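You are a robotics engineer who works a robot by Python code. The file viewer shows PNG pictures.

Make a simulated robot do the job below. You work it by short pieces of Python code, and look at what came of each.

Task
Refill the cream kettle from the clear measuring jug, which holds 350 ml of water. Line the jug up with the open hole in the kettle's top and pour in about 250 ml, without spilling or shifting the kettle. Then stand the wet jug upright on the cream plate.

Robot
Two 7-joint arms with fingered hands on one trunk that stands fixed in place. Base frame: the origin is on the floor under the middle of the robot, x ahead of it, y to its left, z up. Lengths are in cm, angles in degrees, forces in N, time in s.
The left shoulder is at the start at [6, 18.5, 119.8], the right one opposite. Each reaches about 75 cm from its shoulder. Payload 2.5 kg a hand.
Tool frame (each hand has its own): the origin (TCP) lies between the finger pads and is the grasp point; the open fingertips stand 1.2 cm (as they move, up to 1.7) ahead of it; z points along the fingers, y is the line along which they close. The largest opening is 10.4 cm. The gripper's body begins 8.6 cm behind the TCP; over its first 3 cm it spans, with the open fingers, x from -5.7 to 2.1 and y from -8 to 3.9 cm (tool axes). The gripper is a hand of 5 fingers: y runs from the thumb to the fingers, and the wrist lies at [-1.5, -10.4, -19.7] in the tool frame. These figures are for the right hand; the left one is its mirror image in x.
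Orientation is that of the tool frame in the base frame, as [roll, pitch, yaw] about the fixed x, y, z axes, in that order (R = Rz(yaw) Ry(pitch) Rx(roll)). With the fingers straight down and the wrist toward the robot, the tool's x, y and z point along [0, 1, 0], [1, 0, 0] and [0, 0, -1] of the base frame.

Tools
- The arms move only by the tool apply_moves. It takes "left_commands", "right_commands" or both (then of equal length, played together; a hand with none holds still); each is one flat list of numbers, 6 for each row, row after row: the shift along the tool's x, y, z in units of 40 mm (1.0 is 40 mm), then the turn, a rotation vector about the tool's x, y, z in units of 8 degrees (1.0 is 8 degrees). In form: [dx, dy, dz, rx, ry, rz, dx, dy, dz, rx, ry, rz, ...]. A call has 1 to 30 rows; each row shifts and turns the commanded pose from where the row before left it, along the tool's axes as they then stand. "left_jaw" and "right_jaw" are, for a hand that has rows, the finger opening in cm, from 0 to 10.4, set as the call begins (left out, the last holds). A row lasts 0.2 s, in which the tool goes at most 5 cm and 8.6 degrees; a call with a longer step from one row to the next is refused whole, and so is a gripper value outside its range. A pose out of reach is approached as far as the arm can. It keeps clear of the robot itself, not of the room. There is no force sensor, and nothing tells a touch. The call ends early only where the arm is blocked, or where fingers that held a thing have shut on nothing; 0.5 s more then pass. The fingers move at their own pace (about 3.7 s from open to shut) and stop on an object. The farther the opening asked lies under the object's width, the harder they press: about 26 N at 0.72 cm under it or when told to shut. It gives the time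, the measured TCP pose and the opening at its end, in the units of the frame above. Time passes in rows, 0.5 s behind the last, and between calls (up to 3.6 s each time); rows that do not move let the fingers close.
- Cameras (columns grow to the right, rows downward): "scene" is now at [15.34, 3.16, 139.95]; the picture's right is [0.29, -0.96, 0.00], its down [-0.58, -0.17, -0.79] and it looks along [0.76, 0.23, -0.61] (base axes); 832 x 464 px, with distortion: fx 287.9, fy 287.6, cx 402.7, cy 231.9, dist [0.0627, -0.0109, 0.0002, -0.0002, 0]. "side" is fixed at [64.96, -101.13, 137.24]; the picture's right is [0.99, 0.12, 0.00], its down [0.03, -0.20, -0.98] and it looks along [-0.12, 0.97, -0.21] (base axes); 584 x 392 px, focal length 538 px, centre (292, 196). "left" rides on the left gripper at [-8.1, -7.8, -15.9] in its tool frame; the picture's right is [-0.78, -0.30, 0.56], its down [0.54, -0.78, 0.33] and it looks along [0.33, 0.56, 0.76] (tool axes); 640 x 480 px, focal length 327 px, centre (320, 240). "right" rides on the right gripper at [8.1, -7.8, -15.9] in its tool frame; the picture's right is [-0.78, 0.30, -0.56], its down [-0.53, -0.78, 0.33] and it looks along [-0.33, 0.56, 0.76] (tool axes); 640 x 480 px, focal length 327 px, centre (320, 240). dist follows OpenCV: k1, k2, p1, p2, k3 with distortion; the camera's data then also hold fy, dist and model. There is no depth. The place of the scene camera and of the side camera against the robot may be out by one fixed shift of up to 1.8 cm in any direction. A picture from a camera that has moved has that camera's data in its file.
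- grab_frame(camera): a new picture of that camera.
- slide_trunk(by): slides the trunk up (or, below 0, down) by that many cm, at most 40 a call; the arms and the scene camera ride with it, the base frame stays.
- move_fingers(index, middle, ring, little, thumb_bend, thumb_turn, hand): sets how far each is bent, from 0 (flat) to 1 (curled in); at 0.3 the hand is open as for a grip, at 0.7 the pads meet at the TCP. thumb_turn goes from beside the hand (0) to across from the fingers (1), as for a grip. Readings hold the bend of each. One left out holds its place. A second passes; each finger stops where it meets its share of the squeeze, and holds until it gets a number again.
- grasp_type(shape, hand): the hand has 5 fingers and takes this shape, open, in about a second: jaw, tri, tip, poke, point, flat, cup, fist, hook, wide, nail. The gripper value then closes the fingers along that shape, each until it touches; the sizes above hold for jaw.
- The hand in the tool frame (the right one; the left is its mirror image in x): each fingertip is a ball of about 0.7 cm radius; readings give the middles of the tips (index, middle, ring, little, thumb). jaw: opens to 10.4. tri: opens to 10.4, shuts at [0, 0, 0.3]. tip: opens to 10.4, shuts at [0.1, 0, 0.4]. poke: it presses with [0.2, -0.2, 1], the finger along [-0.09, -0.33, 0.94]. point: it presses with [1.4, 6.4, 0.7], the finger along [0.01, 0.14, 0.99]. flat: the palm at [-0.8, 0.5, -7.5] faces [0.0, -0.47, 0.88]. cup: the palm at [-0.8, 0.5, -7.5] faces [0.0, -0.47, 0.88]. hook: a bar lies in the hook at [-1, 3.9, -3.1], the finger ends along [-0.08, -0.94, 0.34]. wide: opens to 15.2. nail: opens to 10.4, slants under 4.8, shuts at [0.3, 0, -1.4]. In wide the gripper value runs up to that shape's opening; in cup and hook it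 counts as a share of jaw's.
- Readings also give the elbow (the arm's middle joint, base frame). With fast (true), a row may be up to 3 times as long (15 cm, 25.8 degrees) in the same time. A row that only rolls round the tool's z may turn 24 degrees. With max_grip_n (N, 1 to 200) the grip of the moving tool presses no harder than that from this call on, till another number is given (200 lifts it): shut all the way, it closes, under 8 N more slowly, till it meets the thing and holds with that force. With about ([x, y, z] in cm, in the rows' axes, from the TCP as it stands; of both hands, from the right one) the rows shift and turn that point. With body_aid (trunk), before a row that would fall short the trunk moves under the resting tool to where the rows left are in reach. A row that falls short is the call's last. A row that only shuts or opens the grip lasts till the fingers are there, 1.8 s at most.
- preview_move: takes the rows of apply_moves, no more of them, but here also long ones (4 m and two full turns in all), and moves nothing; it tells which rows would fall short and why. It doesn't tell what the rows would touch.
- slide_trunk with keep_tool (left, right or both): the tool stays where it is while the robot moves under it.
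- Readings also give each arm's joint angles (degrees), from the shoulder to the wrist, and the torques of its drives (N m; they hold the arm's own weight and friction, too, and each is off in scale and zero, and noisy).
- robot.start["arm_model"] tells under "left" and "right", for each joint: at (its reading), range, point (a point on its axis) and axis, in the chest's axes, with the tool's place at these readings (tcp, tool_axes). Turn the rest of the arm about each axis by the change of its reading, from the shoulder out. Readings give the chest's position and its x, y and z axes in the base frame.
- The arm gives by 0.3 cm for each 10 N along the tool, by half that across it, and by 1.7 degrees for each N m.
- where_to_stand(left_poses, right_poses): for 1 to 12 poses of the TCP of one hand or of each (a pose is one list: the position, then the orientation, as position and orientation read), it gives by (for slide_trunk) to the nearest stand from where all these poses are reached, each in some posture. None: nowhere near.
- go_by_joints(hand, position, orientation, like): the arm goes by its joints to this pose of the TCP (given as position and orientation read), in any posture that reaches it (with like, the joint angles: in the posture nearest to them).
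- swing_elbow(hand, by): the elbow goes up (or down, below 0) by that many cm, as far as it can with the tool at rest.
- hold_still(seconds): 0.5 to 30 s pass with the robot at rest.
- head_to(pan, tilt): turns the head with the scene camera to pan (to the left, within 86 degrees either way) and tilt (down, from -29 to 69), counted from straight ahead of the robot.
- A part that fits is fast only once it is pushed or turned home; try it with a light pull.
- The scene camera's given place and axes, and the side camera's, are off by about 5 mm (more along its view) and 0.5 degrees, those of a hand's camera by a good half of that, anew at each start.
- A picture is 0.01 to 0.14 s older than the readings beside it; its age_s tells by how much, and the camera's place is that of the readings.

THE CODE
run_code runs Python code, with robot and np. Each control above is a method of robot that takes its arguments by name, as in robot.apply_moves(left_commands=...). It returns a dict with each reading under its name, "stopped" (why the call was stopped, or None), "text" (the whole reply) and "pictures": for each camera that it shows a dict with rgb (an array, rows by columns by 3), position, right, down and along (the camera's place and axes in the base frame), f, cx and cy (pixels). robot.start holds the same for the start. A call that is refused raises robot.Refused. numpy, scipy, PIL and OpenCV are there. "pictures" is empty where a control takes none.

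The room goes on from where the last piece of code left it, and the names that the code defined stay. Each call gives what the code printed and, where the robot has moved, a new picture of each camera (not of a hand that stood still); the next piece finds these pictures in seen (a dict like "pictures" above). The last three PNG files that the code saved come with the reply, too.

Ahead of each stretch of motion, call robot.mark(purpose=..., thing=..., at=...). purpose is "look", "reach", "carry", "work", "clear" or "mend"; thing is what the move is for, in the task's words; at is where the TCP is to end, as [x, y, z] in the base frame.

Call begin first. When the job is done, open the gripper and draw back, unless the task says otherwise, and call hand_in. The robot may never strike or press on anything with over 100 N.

Request:
begin()

```text
The code runs in /workdir/runs/start0.
t: 0.0
left_position: [34.59, 27.28, 135.5]
left_orientation: [179.9, 0.0, 90.0]
left_grip_width: 10.35
left_shape: jaw
left_bend: [0.3, 0.3, 0.3, 0.3, 0.3, 0.97]
left_fingertips: [[-0.62, 5.8, 0.33], [1.05, 5.88, 0.43], [2.85, 6.03, 0.03], [4.32, 5.7, -1.96], [0.0, -5.89, 0.23]]
left_joint angles: [5.4, 133.1, 39.7, 86.6, 125.5, -91.5, 23.3]
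left_joint torques: [3.59, 5.08, 2.75, -2.66, -0.27, 0.75, 0.05]
left_elbow: [5.68, 37.19, 139.46]
right_position: [42.01, -3.34, 141.08]
right_orientation: [-179.9, 0.1, 90.0]
right_grip_width: 10.38
right_shape: jaw
right_bend: [0.3, 0.3, 0.3, 0.3, 0.3, 0.97]
right_fingertips: [[0.65, 5.85, 0.25], [-1.15, 5.91, 0.39], [-2.82, 5.84, 0.05], [-4.35, 5.66, -1.95], [0.13, -5.92, 0.15]]
right_joint angles: [140.3, 4.3, -68.0, 44.3, 82.8, -115.4, 41.0]
right_joint torques: [7.68, 2.92, 1.9, -1.94, -0.43, 0.61, -0.03]
right_elbow: [22.79, -18.68, 141.11]
trunk travel left (down, up): [-75.3, 9.7]
chest position: [0.34, 0.15, 119.62]
chest axes: [[1.0, 0.0, -0.0027], [0.0, 1.0, -0.0014], [0.0027, 0.0014, 1.0]]
head pan, tilt: [16.6, 37.3]
at 0 s; pictures: scene, right, left, side
```

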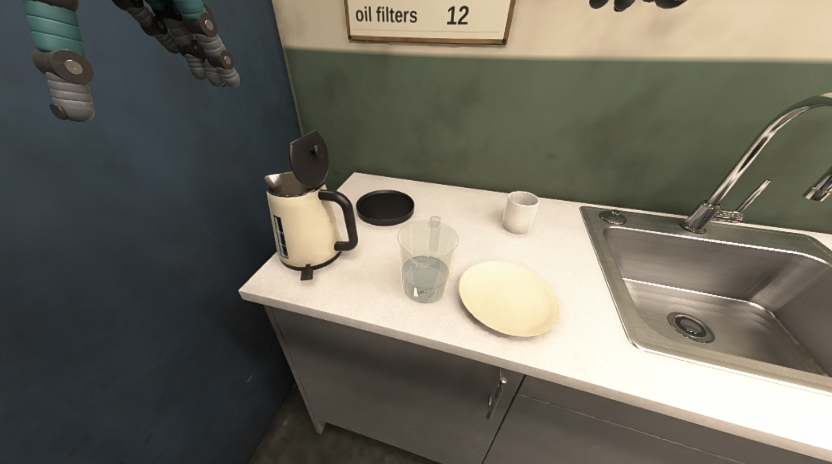

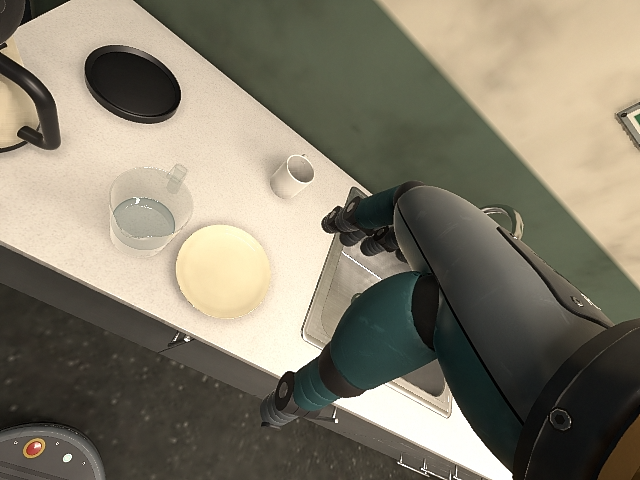

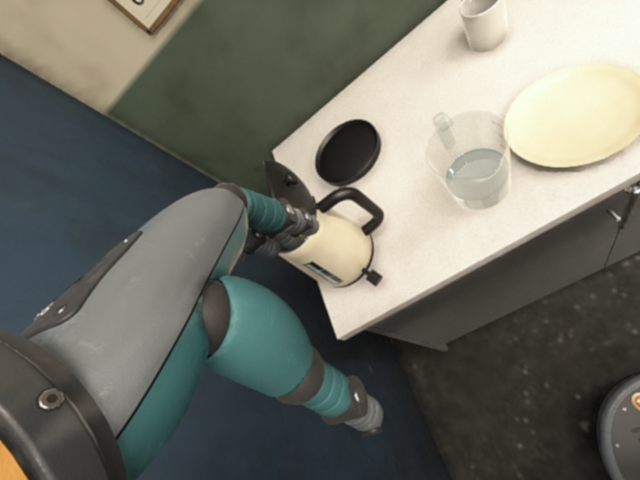

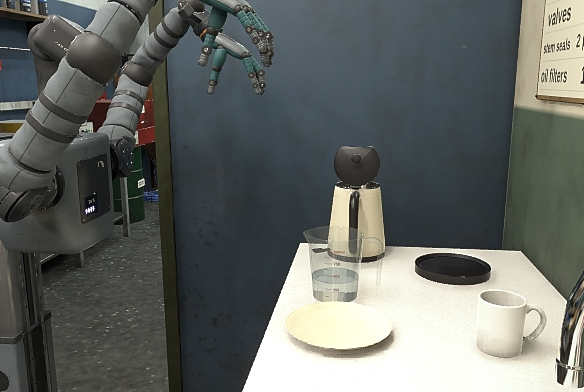

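```python
import cv2, json
from PIL import Image
S=robot.start
print(S.keys())
for k,p in S['pictures'].items():
    print(k,{a:(b if a!='rgb' else b.shape) for a,b in p.items()})
print(json.dumps(S['arm_model'],default=str))
def crop(p,box,name,s=6):
    im=Image.fromarray(p['rgb'] if isinstance(p,dict) else p).crop(box)
    im=im.resize((im.width*s,im.height*s),Image.BICUBIC); im.save(name); return im
P0=S['pictures']
crop(P0['scene'],(240,110,480,320),'a.png',5)
crop(P0['side'],(270,130,420,370),'b.png',5)
crop(P0['right'],(80,140,300,340),'c.png',5)
```

```text
dict_keys(['stopped', 'text', 't', 'left_position', 'left_orientation', 'left_grip_width', 'left_shape', 'left_bend', 'left_fingertips', 'left_joint angles', 'left_joint torques', 'left_elbow', 'right_position', 'right_orientation', 'right_grip_width', 'right_shape', 'right_bend', 'right_fingertips', 'right_joint angles', 'right_joint torques', 'right_elbow', 'trunk travel left (down, up)', 'chest position', 'chest axes', 'head pan, tilt', 'pictures', 'arm_model'])
scene {'position': array([ 15.34,   3.16, 139.95]), 'right': array([ 2.851e-01, -9.585e-01,  6.000e-04]), 'down': array([-0.5826, -0.1738, -0.794 ]), 'along': array([ 0.7611,  0.226 , -0.608 ]), 'f': 287.9, 'cx': 402.7, 'cy': 231.9, 'fy': 287.6, 'dist': array([ 0.0627, -0.0109,  0.0002, -0.0002,  0.    ]), 'model': 'radial', 'age_s': 0.088, 'rgb': (464, 832, 3)}
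right {'position': array([ 34.37,   4.88, 157.11]), 'right': array([ 0.2955, -0.7757,  0.5577]), 'down': array([-0.7772, -0.5347, -0.3319]), 'along': array([ 0.5557, -0.3353, -0.7608]), 'f': 327.0, 'cx': 320.0, 'cy': 240.0, 'age_s': 0.097, 'rgb': (480, 640, 3)}
left {'position': array([ 26.7 ,  19.38, 151.37]), 'right': array([-0.2947, -0.7775, -0.5556]), 'down': array([-0.7781,  0.5328, -0.333 ]), 'along': array([ 0.5549,  0.3341, -0.7619]), 'f': 327.0, 'cx': 320.0, 'cy': 240.0, 'age_s': 0.095, 'rgb': (480, 640, 3)}
side {'position': array([  64.96, -101.13,  137.24]), 'right': array([0.9923, 0.1237, 0.    ]), 'down': array([ 0.0255, -0.2046, -0.9785]), 'along': array([-0.1211,  0.971 , -0.2062]), 'f': 538.5, 'cx': 292.0, 'cy': 196.0, 'age_s': 0.096, 'rgb': (392, 584, 3)}
{"left": {"at": [5.42, 133.14, 39.73, 86.64, 125.52, -91.54, 23.26], "range": [[-66.0, 170.0], [-23.0, 147.0], [-147.0, 147.0], [2.0, 144.0], [-164.0, 164.0], [-115.0, 115.0], [-172.0, 172.0]], "point": [[5.68, 12.31, 0.03], [5.68, 18.33, 0.04], [5.14, 24.24, 5.56], [5.33, 37.13, 19.52], [10.95, 35.42, 25.53], [23.34, 28.58, 35.54], [26.67, 28.59, 31.16]], "axis": [[0.0, -1.0, -0.0014], [0.9953, -0.0001, 0.0971], [0.0664, -0.7287, -0.6816], [0.6907, 0.5266, -0.4957], [-0.715, 0.3944, -0.5773], [-0.3129, -0.9189, -0.2402], [-0.6057, -0.0017, 0.7957]], "slides": [false, false, false, false, false, false, false], "tcp": [33.89, 27.12, 15.86], "tool_axes": [[-0.0014, 1.0, 0.001], [1.0, 0.0014, 0.0049], [0.0049, 0.001, -1.0]]}, "right": {"at": [140.3, 4.28, -67.99, 44.27, 82.81, -115.41, 40.98], "range": [[-66.0, 170.0], [-23.0, 147.0], [-147.0, 147.0], [2.0, 144.0], [-164.0, 164.0], [-115.0, 115.0], [-172.0, 172.0]], "point": [[5.68, -12.65, -0.01], [5.68, -18.67, -0.01], [10.82, -19.28, 6.21], [22.33, -18.86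, 21.33], [25.88, -15.47, 28.15], [30.8, -5.22, 41.24], [34.13, -5.21, 36.86]], "axis": [[0.0, -1.0, -0.0014], [0.7711, 0.0009, -0.6367], [0.6349, -0.0757, 0.7689], [-0.7327, -0.3745, 0.5682], [0.2836, 0.5909, 0.7552], [0.522, -0.7558, 0.3953], [0.6049, 0.0013, -0.7963]], "slides": [false, false, false, false, false, false, false], "tcp": [41.32, -3.69, 21.56], "tool_axes": [[0.0003, 1.0, 0.0018], [1.0, -0.0003, 0.0039], [0.0039, 0.0018, -1.0]]}}
at 0 s; pictures: a.png, b.png, c.png
```

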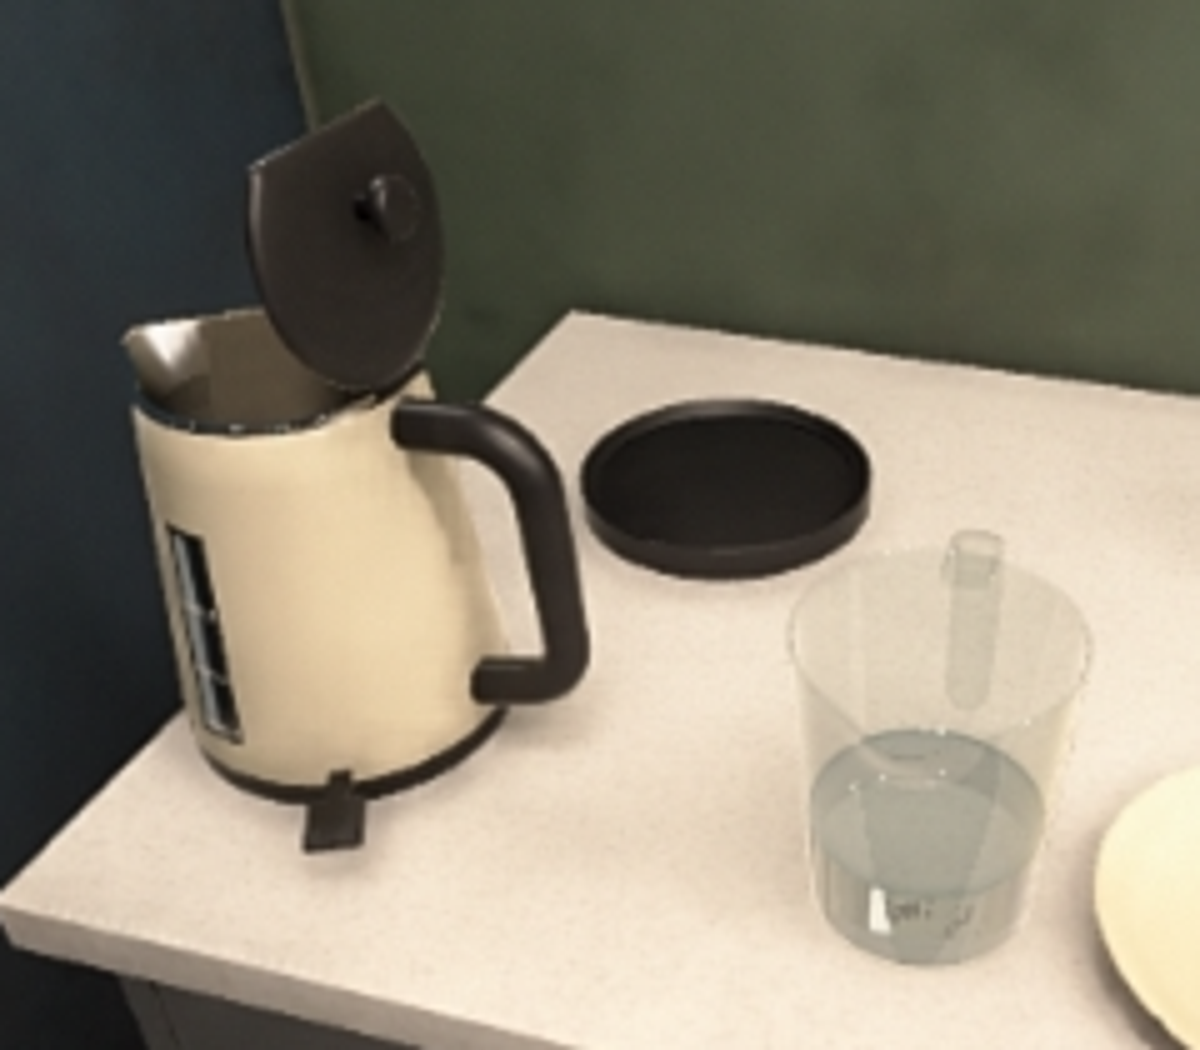

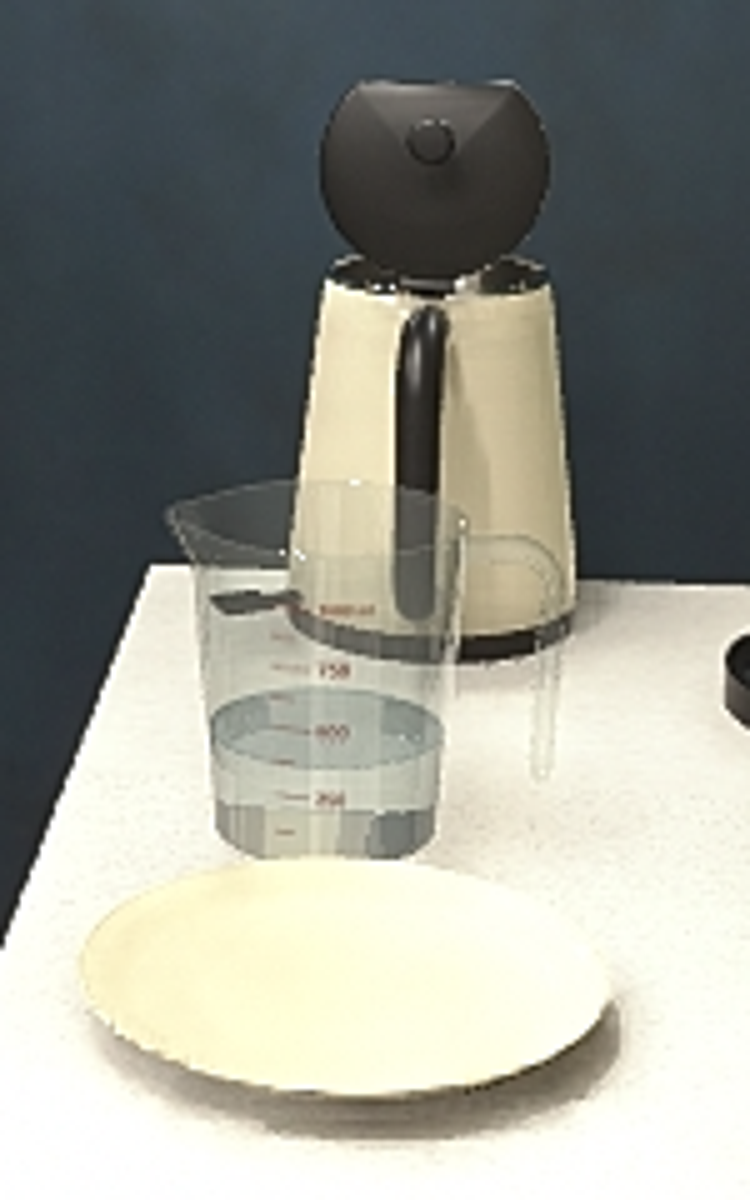

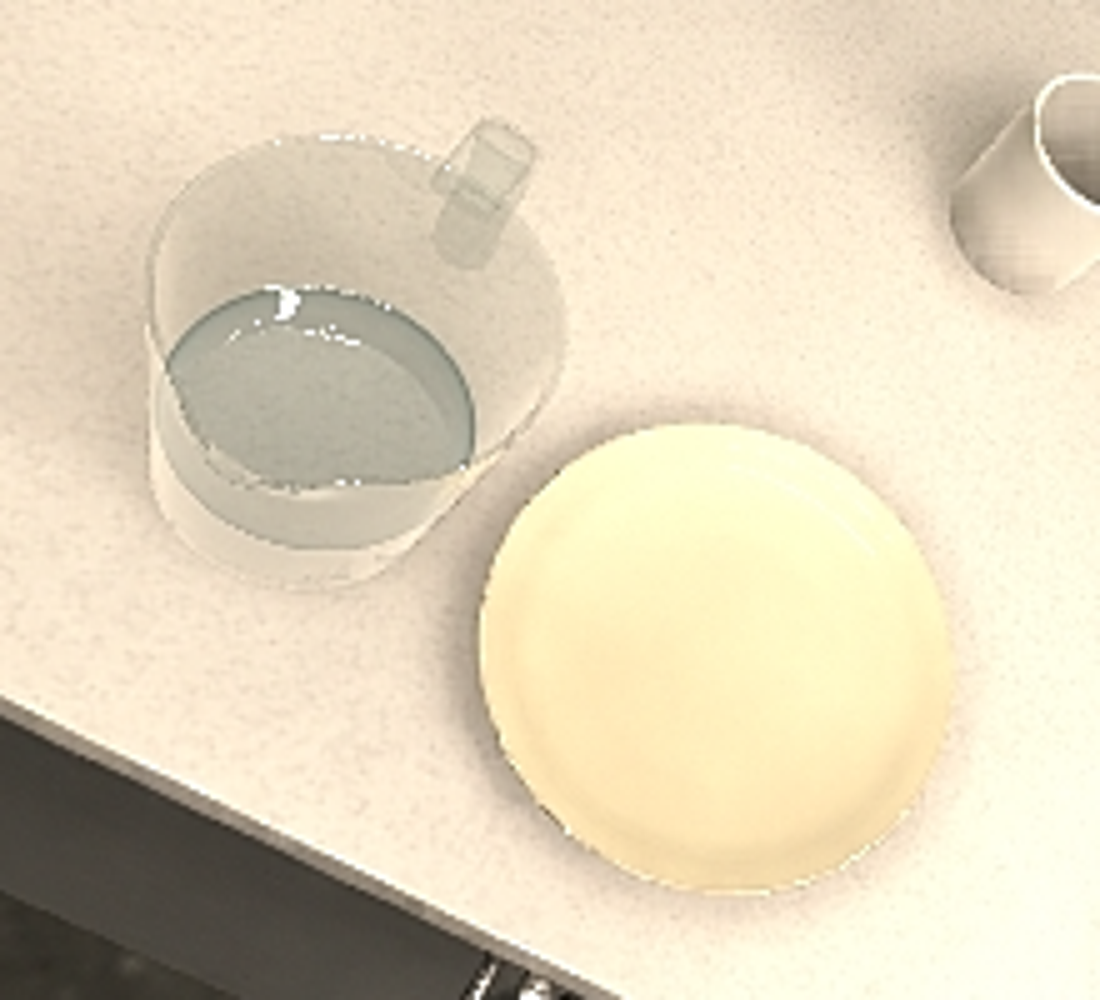

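```python
def ray(p,u,v):
    if 'dist' in p:
        K=np.array([[p['f'],0,p['cx']],[0,p['fy'],p['cy']],[0,0,1]])
        x,y=cv2.undistortPoints(np.array([[[u,v]]],float),K,np.array(p['dist']))[0,0]
    else: x,y=(u-p['cx'])/p['f'],(v-p['cy'])/p['f']
    d=x*np.array(p['right'])+y*np.array(p['down'])+np.array(p['along'])
    return np.array(p['position'],float),d/np.linalg.norm(d)
def proj(p,X):
    X=np.atleast_2d(X)-np.array(p['position'])
    c=np.stack([X@p['right'],X@p['down'],X@p['along']],1)
    x,y=c[:,0]/c[:,2],c[:,1]/c[:,2]
    if 'dist' in p:
        k1,k2,p1,p2,k3=p['dist']; r2=x*x+y*y; k=1+k1*r2+k2*r2**2+k3*r2**3
        x,y=x*k+2*p1*x*y+p2*(r2+2*x*x), y*k+p1*(r2+2*y*y)+2*p2*x*y
        return np.stack([x*p['f']+p['cx'],y*p['fy']+p['cy']],1)
    return np.stack([x*p['f']+p['cx'],y*p['f']+p['cy']],1)
def tri(obs):
    A=np.zeros((3,3));b=np.zeros(3)
    for p,u,v in obs:
        o,d=ray(p,u,v);M=np.eye(3)-np.outer(d,d);A+=M;b+=M@o
    X=np.linalg.solve(A,b)
    return X.round(2),[ (proj(p,X)[0]-[u,v]).round(1) for p,u,v in obs]
def onz(p,u,v,z):
    o,d=ray(p,u,v); return (o+d*(z-o[2])/d[2]).round(2)
sc,sd,L,Rr=P0['scene'],P0['side'],P0['left'],P0['right']
print('front-left corner',tri([(sc,239,290),(sd,300,243),(L,337.5,340)]))
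print('back-left corner',tri([(sc,354.5,172.4),(sd,521,250.5),(L,272.5,150)]))
crop(L,(250,130,400,310),'a.png',6)
crop(L,(400,50,640,230),'b.png',5)
crop(Rr,(0,0,200,180),'c.png',5)
```

```text
front-left corner (array([47.65, 50.75, 90.24]), [array([ 0.4, -2.7]), array([-2.5,  1.9]), array([-1.3, -1.1])])
back-left corner (array([110.61,  50.84,  90.23]), [array([ 0.9, -2.4]), array([-1.5,  2.5]), array([-0.5,  1.1])])
at 0 s; pictures: a.png, b.png, c.png
```

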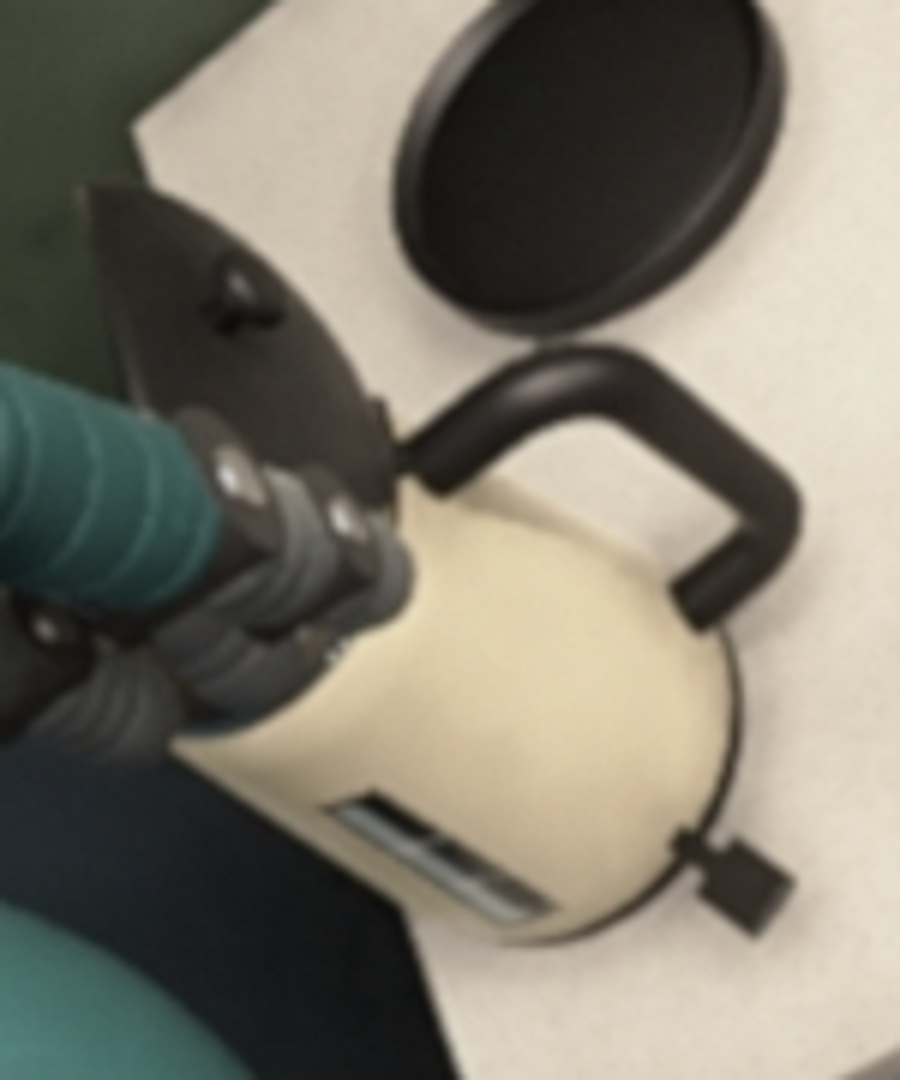

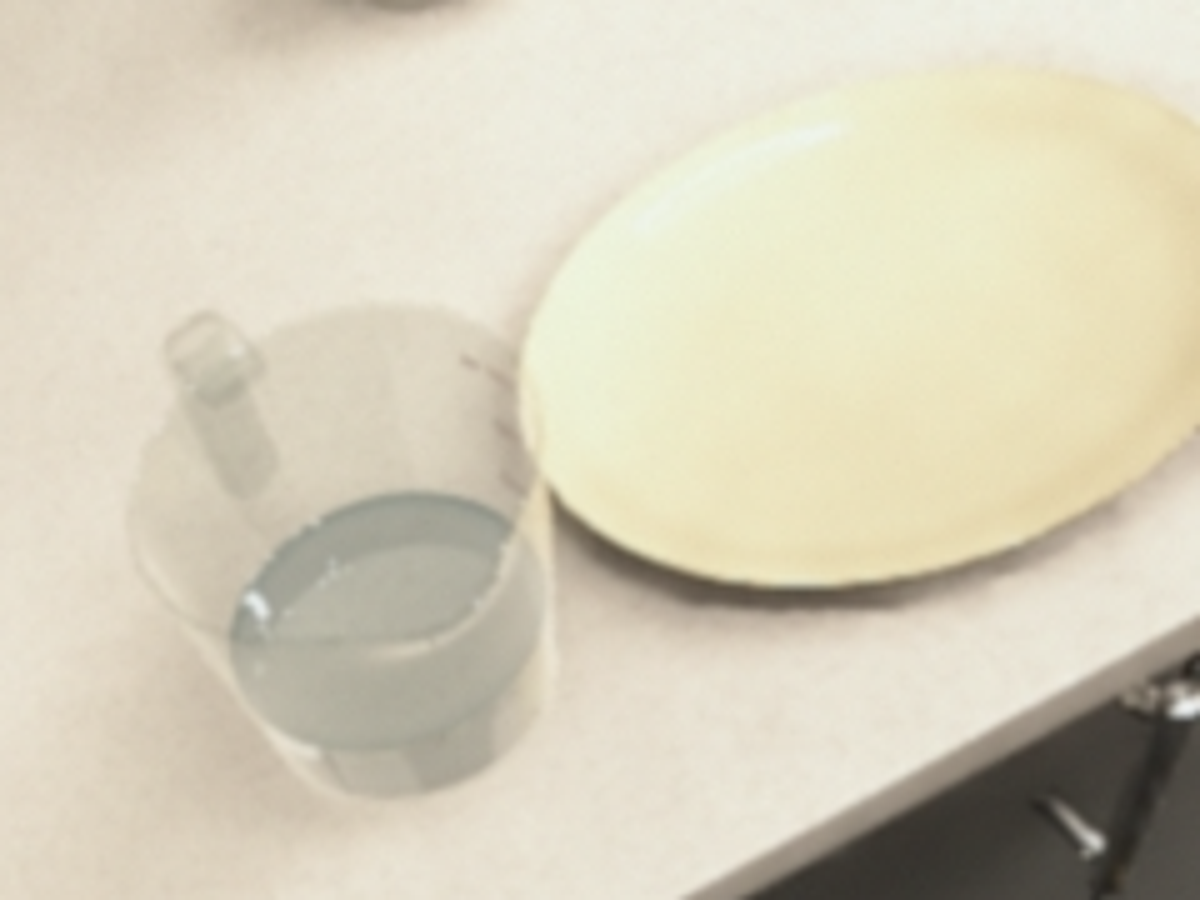

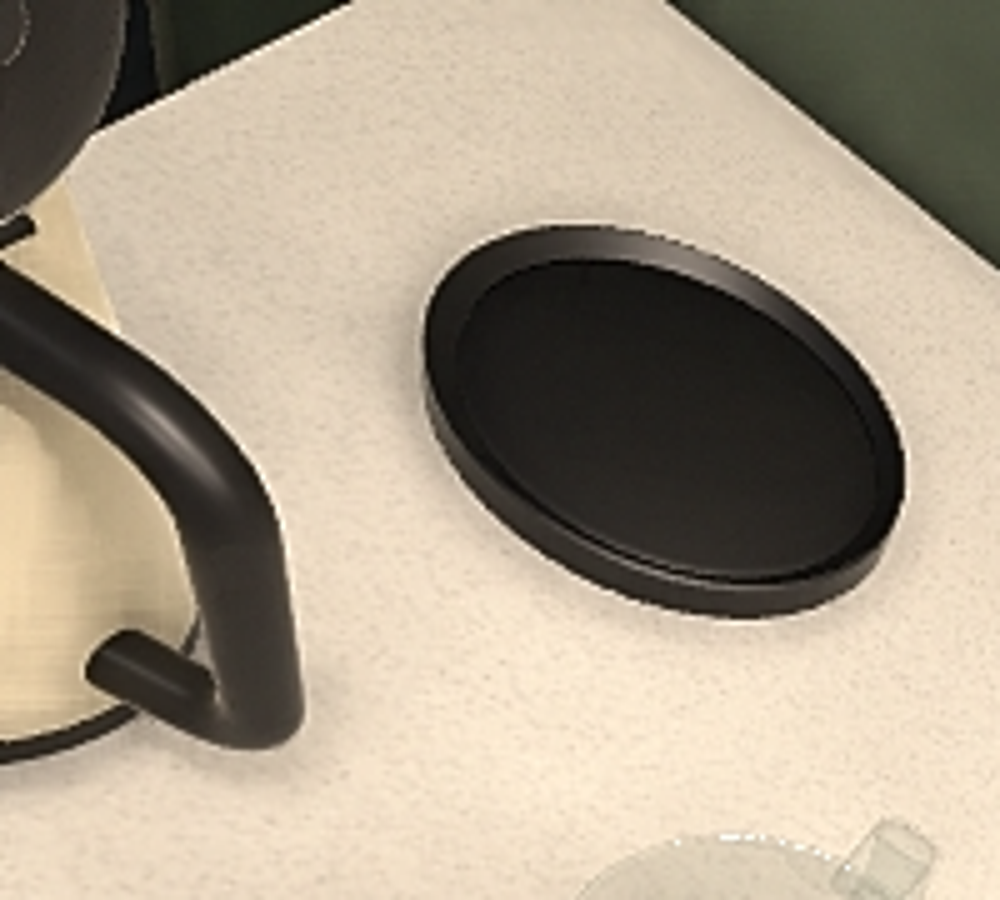

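```python
from scipy.optimize import least_squares
from scipy.spatial.transform import Rotation as Rot
def cp(o,s,pts): return [(o[0]+x/s,o[1]+y/s) for x,y in pts]
A_=lambda pts:cp((240,110),5,pts)  # scene
B_=lambda pts:cp((270,130),5,pts)  # side
C_=lambda pts:cp((80,140),5,pts)   # right
D_=lambda pts:cp((250,130),6,pts)  # left kettle
E_=lambda pts:cp((400,50),5,pts)   # left jug
F_=lambda pts:cp((0,0),5,pts)      # right tray
circ={
'rim':dict(x0=[62,14,104,6.3],obs={'scene':A_([(789,630),(1093,640),(830,571),(1040,578),(1060,705),(812,695)]),
  'right':C_([(147,270),(200,175),(330,135),(400,146),(567,315),(540,230),(520,425),(160,350)]),
  'left':E_([(128,510),(385,301),(300,320),(480,325),(160,595),(160,425)]),
  'side':B_([(467,520),(355,482),(270,484),(400,551),(330,557)])}),
'water':dict(x0=[62,14,95,5.3],obs={'scene':A_([(811,810),(1046,815),(930,730),(925,896),(850,752),(1010,757)]),
  'right':C_([(300,286),(390,308),(475,420),(330,549),(200,325),(220,510),(158,410)]),
  'left':E_([(410,491),(315,520),(230,640),(360,752),(470,715),(500,515)]),
  'side':B_([(210,728),(444,726),(330,686),(330,769)])}),
'bot':dict(x0=[62,14,90.2,4.8],obs={'scene':A_([(925,966),(850,940),(1000,940)]),
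  'right':C_([(300,592),(200,555),(370,575)]),'left':E_([(390,799),(320,785),(480,770),(540,710)])}),
'plate':dict(x0=[62,-4,92,10],obs={'right':C_([(479,630),(705,423),(951,680),(735,894),(566,830),(550,487),(870,490),(880,838)]),
  'left':E_([(521,400),(810,587),(1000,66),(600,245),(1020,540),(620,545),(800,108)]),
  'side':B_([(80,965),(614,995),(350,1093),(330,857),(180,1055),(520,1070)]),
  'scene':[(458.5,287),(559.5,311),(520,336),(497,261)]}),
'tray':dict(x0=[88,33,92,9],obs={'scene':A_([(581,483),(726,399),(871,473),(640,418),(820,420)]),
  'right':F_([(423,340),(580,224),(906,470),(780,290),(470,255),(860,365)]),
  'left':D_([(393,190),(440,55),(490,0)]),'side':[(414.6,263),(491.3,267),(452,253)]}),
'kbase':dict(x0=[62,43,90.2,8],obs={'scene':A_([(215,778),(280,803),(400,791),(460,762),(500,725)]),
  'side':B_([(440,663),(520,655),(350,653)]),'right':F_([(0,765),(80,745),(130,720)]),'left':D_([(742,715),(700,850),(600,930)])}),
'ktop':dict(x0=[62,43,109,6],obs={'scene':A_([(133,410),(180,432),(240,438),(300,431),(428,372)]),
  'side':B_([(326,281),(380,295),(500,296),(550,286)]),'left':D_([(172,742),(230,736),(300,700)])}),
}
pts={'fl':dict(x0=[47.6,50.7,90.2],obs={'scene':(239,290),'side':(299.8,243),'left':(337.5,340)}),
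'bl':dict(x0=[110.6,50.8,90.2],obs={'scene':A_([(572,311)])[0],'side':(521,250.5),'left':D_([(133,127)])[0]}),
'knob':dict(x0=[62,35,118],obs={'scene':A_([(397,207)])[0],'side':B_([(431,142)])[0]}),
'lidR':dict(x0=[66,37,120],obs={'scene':A_([(380,98)])[0],'side':B_([(516,83)])[0],'left':D_([(82,187)])[0]}),
'lidL':dict(x0=[58,37,120],obs={'scene':A_([(251,167)])[0],'side':B_([(358,82)])[0]}),
'sw':dict(x0=[54,37,93],obs={'scene':A_([(334,828)])[0],'side':B_([(240,599)])[0],'left':D_([(745,887)])[0]}),
'hend':dict(x0=[71,14,93],obs={'scene':A_([(967,703)])[0],'side':B_([(541,778)])[0],'left':E_([(250,485)])[0],'right':C_([(464,255)])[0]}),
'tip':dict(x0=[55,14,104],obs={'scene':A_([(915,780)])[0],'side':B_([(166,512)])[0],'left':E_([(445,632)])[0],'right':C_([(255,481)])[0]}),
}
cams=['scene','side','left','right']
def adj(p,d):
    q=dict(p); Rm=Rot.from_rotvec(np.radians(d[3:])).as_matrix()
    q['position']=np.array(p['position'])+d[:3]
    for k in('right','down','along'): q[k]=Rm@np.array(p[k])
    return q
th=np.linspace(0,2*np.pi,721)
def circle(c): return np.stack([c[0]+c[3]*np.cos(th),c[1]+c[3]*np.sin(th),c[2]+0*th],1)
def sdist(uv,pt):
    d=np.linalg.norm(uv-pt,axis=1);i=min(d.argmin(),len(uv)-2);t=uv[i+1]-uv[i];t/=np.linalg.norm(t)
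    e=pt-uv[i];return t[0]*e[1]-t[1]*e[0]
def unpack(x):
    Cm={c:adj(P0[c],x[6*i:6*i+6]) for i,c in enumerate(cams)};k=24;cc={};pp={}
    for n in circ: cc[n]=x[k:k+4];k+=4
    for n in pts: pp[n]=x[k:k+3];k+=3
    return Cm,cc,pp
def res(x):
    Cm,cc,pp=unpack(x);r=[]
    for i,c in enumerate(cams):
        r+=list(x[6*i:6*i+3]/(1.0 if i<2 else .3))+list(x[6*i+3:6*i+6]/(.4 if i<2 else .25))
    for n in circ:
        for c,o in circ[n]['obs'].items():
            uv=proj(Cm[c],circle(cc[n])); r+=[sdist(uv,np.array(q))/.6 for q in o]
    for n in pts:
        for c,o in pts[n]['obs'].items(): r+=list((proj(Cm[c],pp[n])[0]-o)/(.8 if n not in('tip','hend') else 2))
    r+=[(pp['fl'][2]-pp['bl'][2])/.05,(cc['bot'][2]-pp['fl'][2]-.1)/.1,(cc['kbase'][2]-pp['fl'][2])/.15]
    return np.array(r)
x0=np.concatenate([np.zeros(24)]+[circ[n]['x0'] for n in circ]+[pts[n]['x0'] for n in pts]).astype(float)
sol=least_squares(res,x0,loss='soft_l1',diff_step=None,x_scale=1.0)
Cm,cc,pp=unpack(sol.x);dcam={c:sol.x[6*i:6*i+6] for i,c in enumerate(cams)}
np.set_printoptions(precision=2,suppress=True)
print(np.sqrt((sol.fun**2).mean()),dcam,cc,pp,sep='\n')
from PIL import ImageDraw
def over(p,box,name,curves,s=5,points=()):
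    im=crop(p,box,name,s);d=ImageDraw.Draw(im)
    for X in curves:
        uv=(proj(p,X)-box[:2])*s
        for q in uv[::max(1,len(uv)//90)]: d.ellipse([q[0]-1,q[1]-1,q[0]+1,q[1]+1],fill=(255,0,0))
    for X in points:
        q=(proj(p,X)[0]-box[:2])*s; d.ellipse([q[0]-3,q[1]-3,q[0]+3,q[1]+3],fill=(0,200,0))
    im.save(name)
cv=[circle(c) for c in cc.values()]
over(Cm['scene'],(240,110,570,350),'a.png',cv,4,pp.values())
over(Cm['side'],(270,130,420,370),'b.png',cv,5,pp.values())
over(Cm['right'],(80,140,300,340),'c.png',cv,5,pp.values())
```

```text
0.7617404938178016
{'scene': array([ 0.31,  0.23,  0.38,  0.01, -0.41, -0.26]), 'side': array([-0.17, -0.08, -0.39,  0.13,  0.14,  0.11]), 'left': array([ 0.09,  0.06,  0.03,  0.09, -0.1 ,  0.02]), 'right': array([-0.1 , -0.07, -0.03, -0.02, -0.07,  0.08])}
{'rim': array([ 60.06,  11.14, 105.3 ,   5.96]), 'water': array([60.1 , 11.13, 95.74,  5.08]), 'bot': array([60.06, 11.17, 91.22,  4.94]), 'plate': array([61.58, -6.31, 92.72,  9.97]), 'tray': array([88.15, 30.09, 93.04,  9.06]), 'kbase': array([64.32, 42.23, 91.08,  8.01]), 'ktop': array([ 64.51,  41.97, 110.28,   6.44])}
{'fl': array([47.65, 50.21, 91.06]), 'bl': array([110.17,  50.58,  91.05]), 'knob': array([ 63.89,  34.47, 118.52]), 'lidR': array([ 68.04,  37.08, 121.15]), 'lidL': array([ 60.04,  37.7 , 121.08]), 'sw': array([54.08, 37.01, 93.14]), 'hend': array([69.61, 11.17, 93.85]), 'tip': array([ 53.22,  10.87, 104.61])}
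at 0 s; pictures: a.png, b.png, c.png
```

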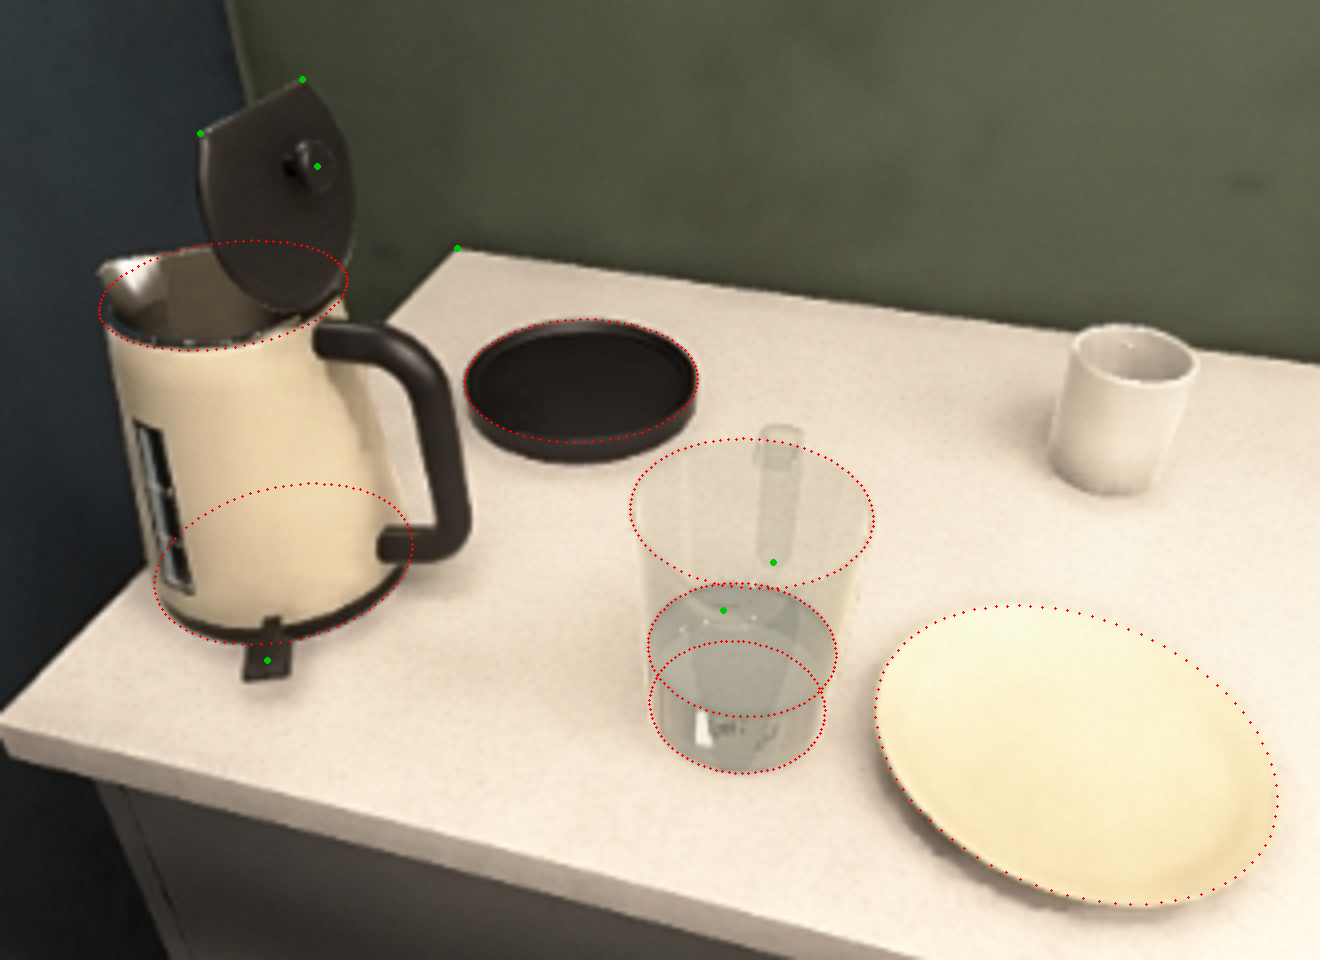

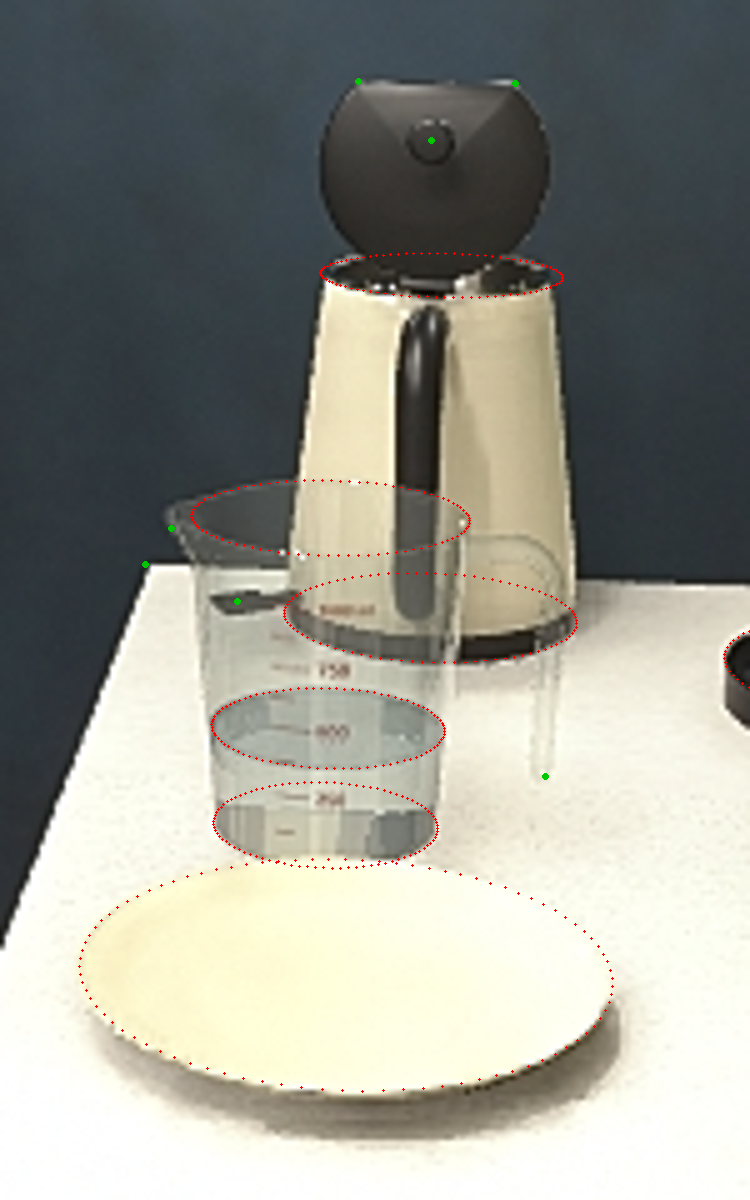

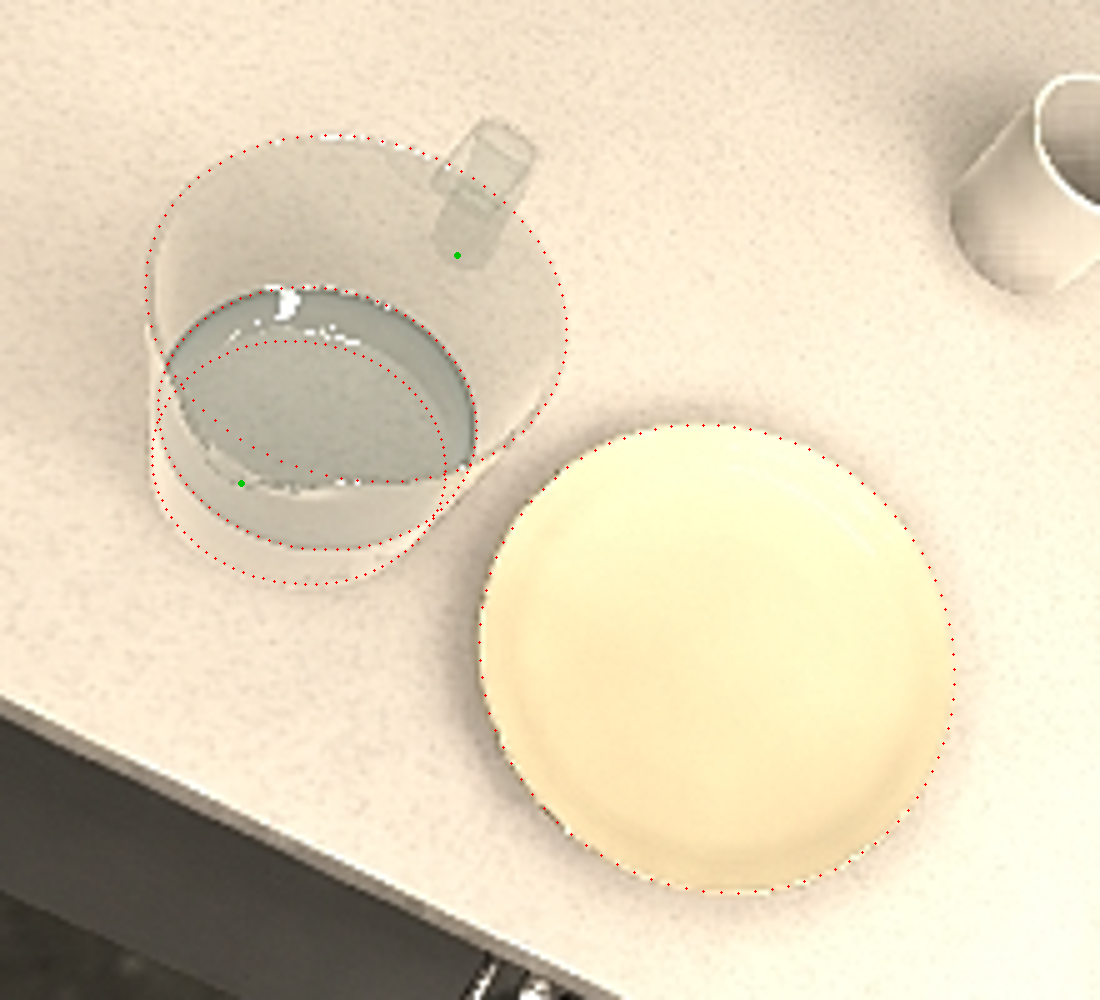

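```python
robot.mark(purpose="reach",thing="clear measuring jug",at=[60.4,10.2,99.5])
r=robot.grasp_type(shape='wide',hand='left');print(r['text'])
def cam(name):
    p=robot.grab_frame(camera=name)['pictures'][name]
    return adj(p,dcam[name]) if name in('scene','side') else p
s1=cam('side')
def pose(r,h='left'): return np.array(r[h+'_position']),Rot.from_euler('xyz',r[h+'_orientation'],degrees=True).as_matrix()
p,Rm=pose(r)
grid=[np.array([p+Rm@[0,y,z] for y in np.arange(-15,11,.5)]) for z in range(-25,5,5)]+[np.array([p+Rm@[0,y,z] for z in np.arange(-25,1,.5)]) for y in range(-15,11,5)]
over(s1,(150,0,300,110),'a.png',grid,8)
print('wall corner',tri([(Cm['scene'],287,60),(Cm['side'],514,110)]))
print('kettle handle outer', [onz(Cm['scene'],*A_([q])[0],z) for q,z in [((588,655),96.5),((555,480),106)]])
print(tri([(Cm['scene'],*A_([(565,665)])[0]),(Cm['left'],*D_([(775,520)])[0]),(Cm['right'],*F_([(262,705)])[0])]))
print(tri([(Cm['scene'],*A_([(533,480)])[0]),(Cm['left'],*D_([(625,385)])[0]),(Cm['right'],*F_([(225,510)])[0])]))
print('kettle spout',onz(Cm['scene'],*A_([(124,335)])[0],110.8))
```

```text
t: 0.9
left_position: [34.58, 27.27, 135.54]
left_orientation: [-180.0, 0.0, 90.0]
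left_grip_width: 15.05
left_shape: wide
left_bend: [0.15, 0.17, 0.16, 0.03, 0.0, 1.0]
left_fingertips: [[-0.58, 8.15, -1.39], [1.08, 8.15, -1.19], [2.8, 7.9, -1.3], [4.48, 7.48, -3.53], [0.06, -8.26, -1.49]]
left_joint angles: [5.3, 133.2, 39.8, 86.4, 125.6, -91.6, 23.2]
left_joint torques: [3.74, 5.0, 2.7, -2.42, -0.31, 0.84, 0.05]
left_elbow: [5.68, 37.19, 139.46]
right_position: [42.01, -3.34, 141.08]
right_orientation: [-179.9, 0.1, 90.0]
right_grip_width: 10.38
right_shape: jaw
right_bend: [0.3, 0.3, 0.3, 0.3, 0.3, 0.97]
right_fingertips: [[0.65, 5.85, 0.25], [-1.15, 5.91, 0.39], [-2.82, 5.84, 0.05], [-4.35, 5.66, -1.95], [0.13, -5.92, 0.15]]
right_joint angles: [140.3, 4.2, -68.0, 44.1, 82.8, -115.4, 40.9]
right_joint torques: [7.8, 2.75, 1.98, -1.84, -0.41, 0.57, -0.03]
right_elbow: [22.6, -18.91, 141.17]
trunk travel left (down, up): [-75.3, 9.7]
chest position: [0.34, 0.15, 119.62]
chest axes: [[1.0, 0.0, -0.0027], [0.0, 1.0, -0.0014], [0.0027, 0.0014, 1.0]]
head pan, tilt: [16.6, 37.3]
wall corner (array([110.31,  69.8 , 128.05]), [array([-0.6, -3.7]), array([-0.7,  3.3])])
kettle handle outer [array([64.8 , 29.03, 96.5 ]), array([ 65.29,  29.88, 106.  ])]
(array([63.96, 29.88, 96.24]), [array([0. , 0.3]), array([-1.2, -1.1]), array([-0.6,  1.4])])
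(array([ 63.3 ,  29.77, 107.15]), [array([0.5, 0.2]), array([-0.5, -0.5]), array([-1.1,  0.1])])
kettle spout [ 64.    49.45 110.8 ]
at 1 s; pictures: scene, left, side, a.png
```

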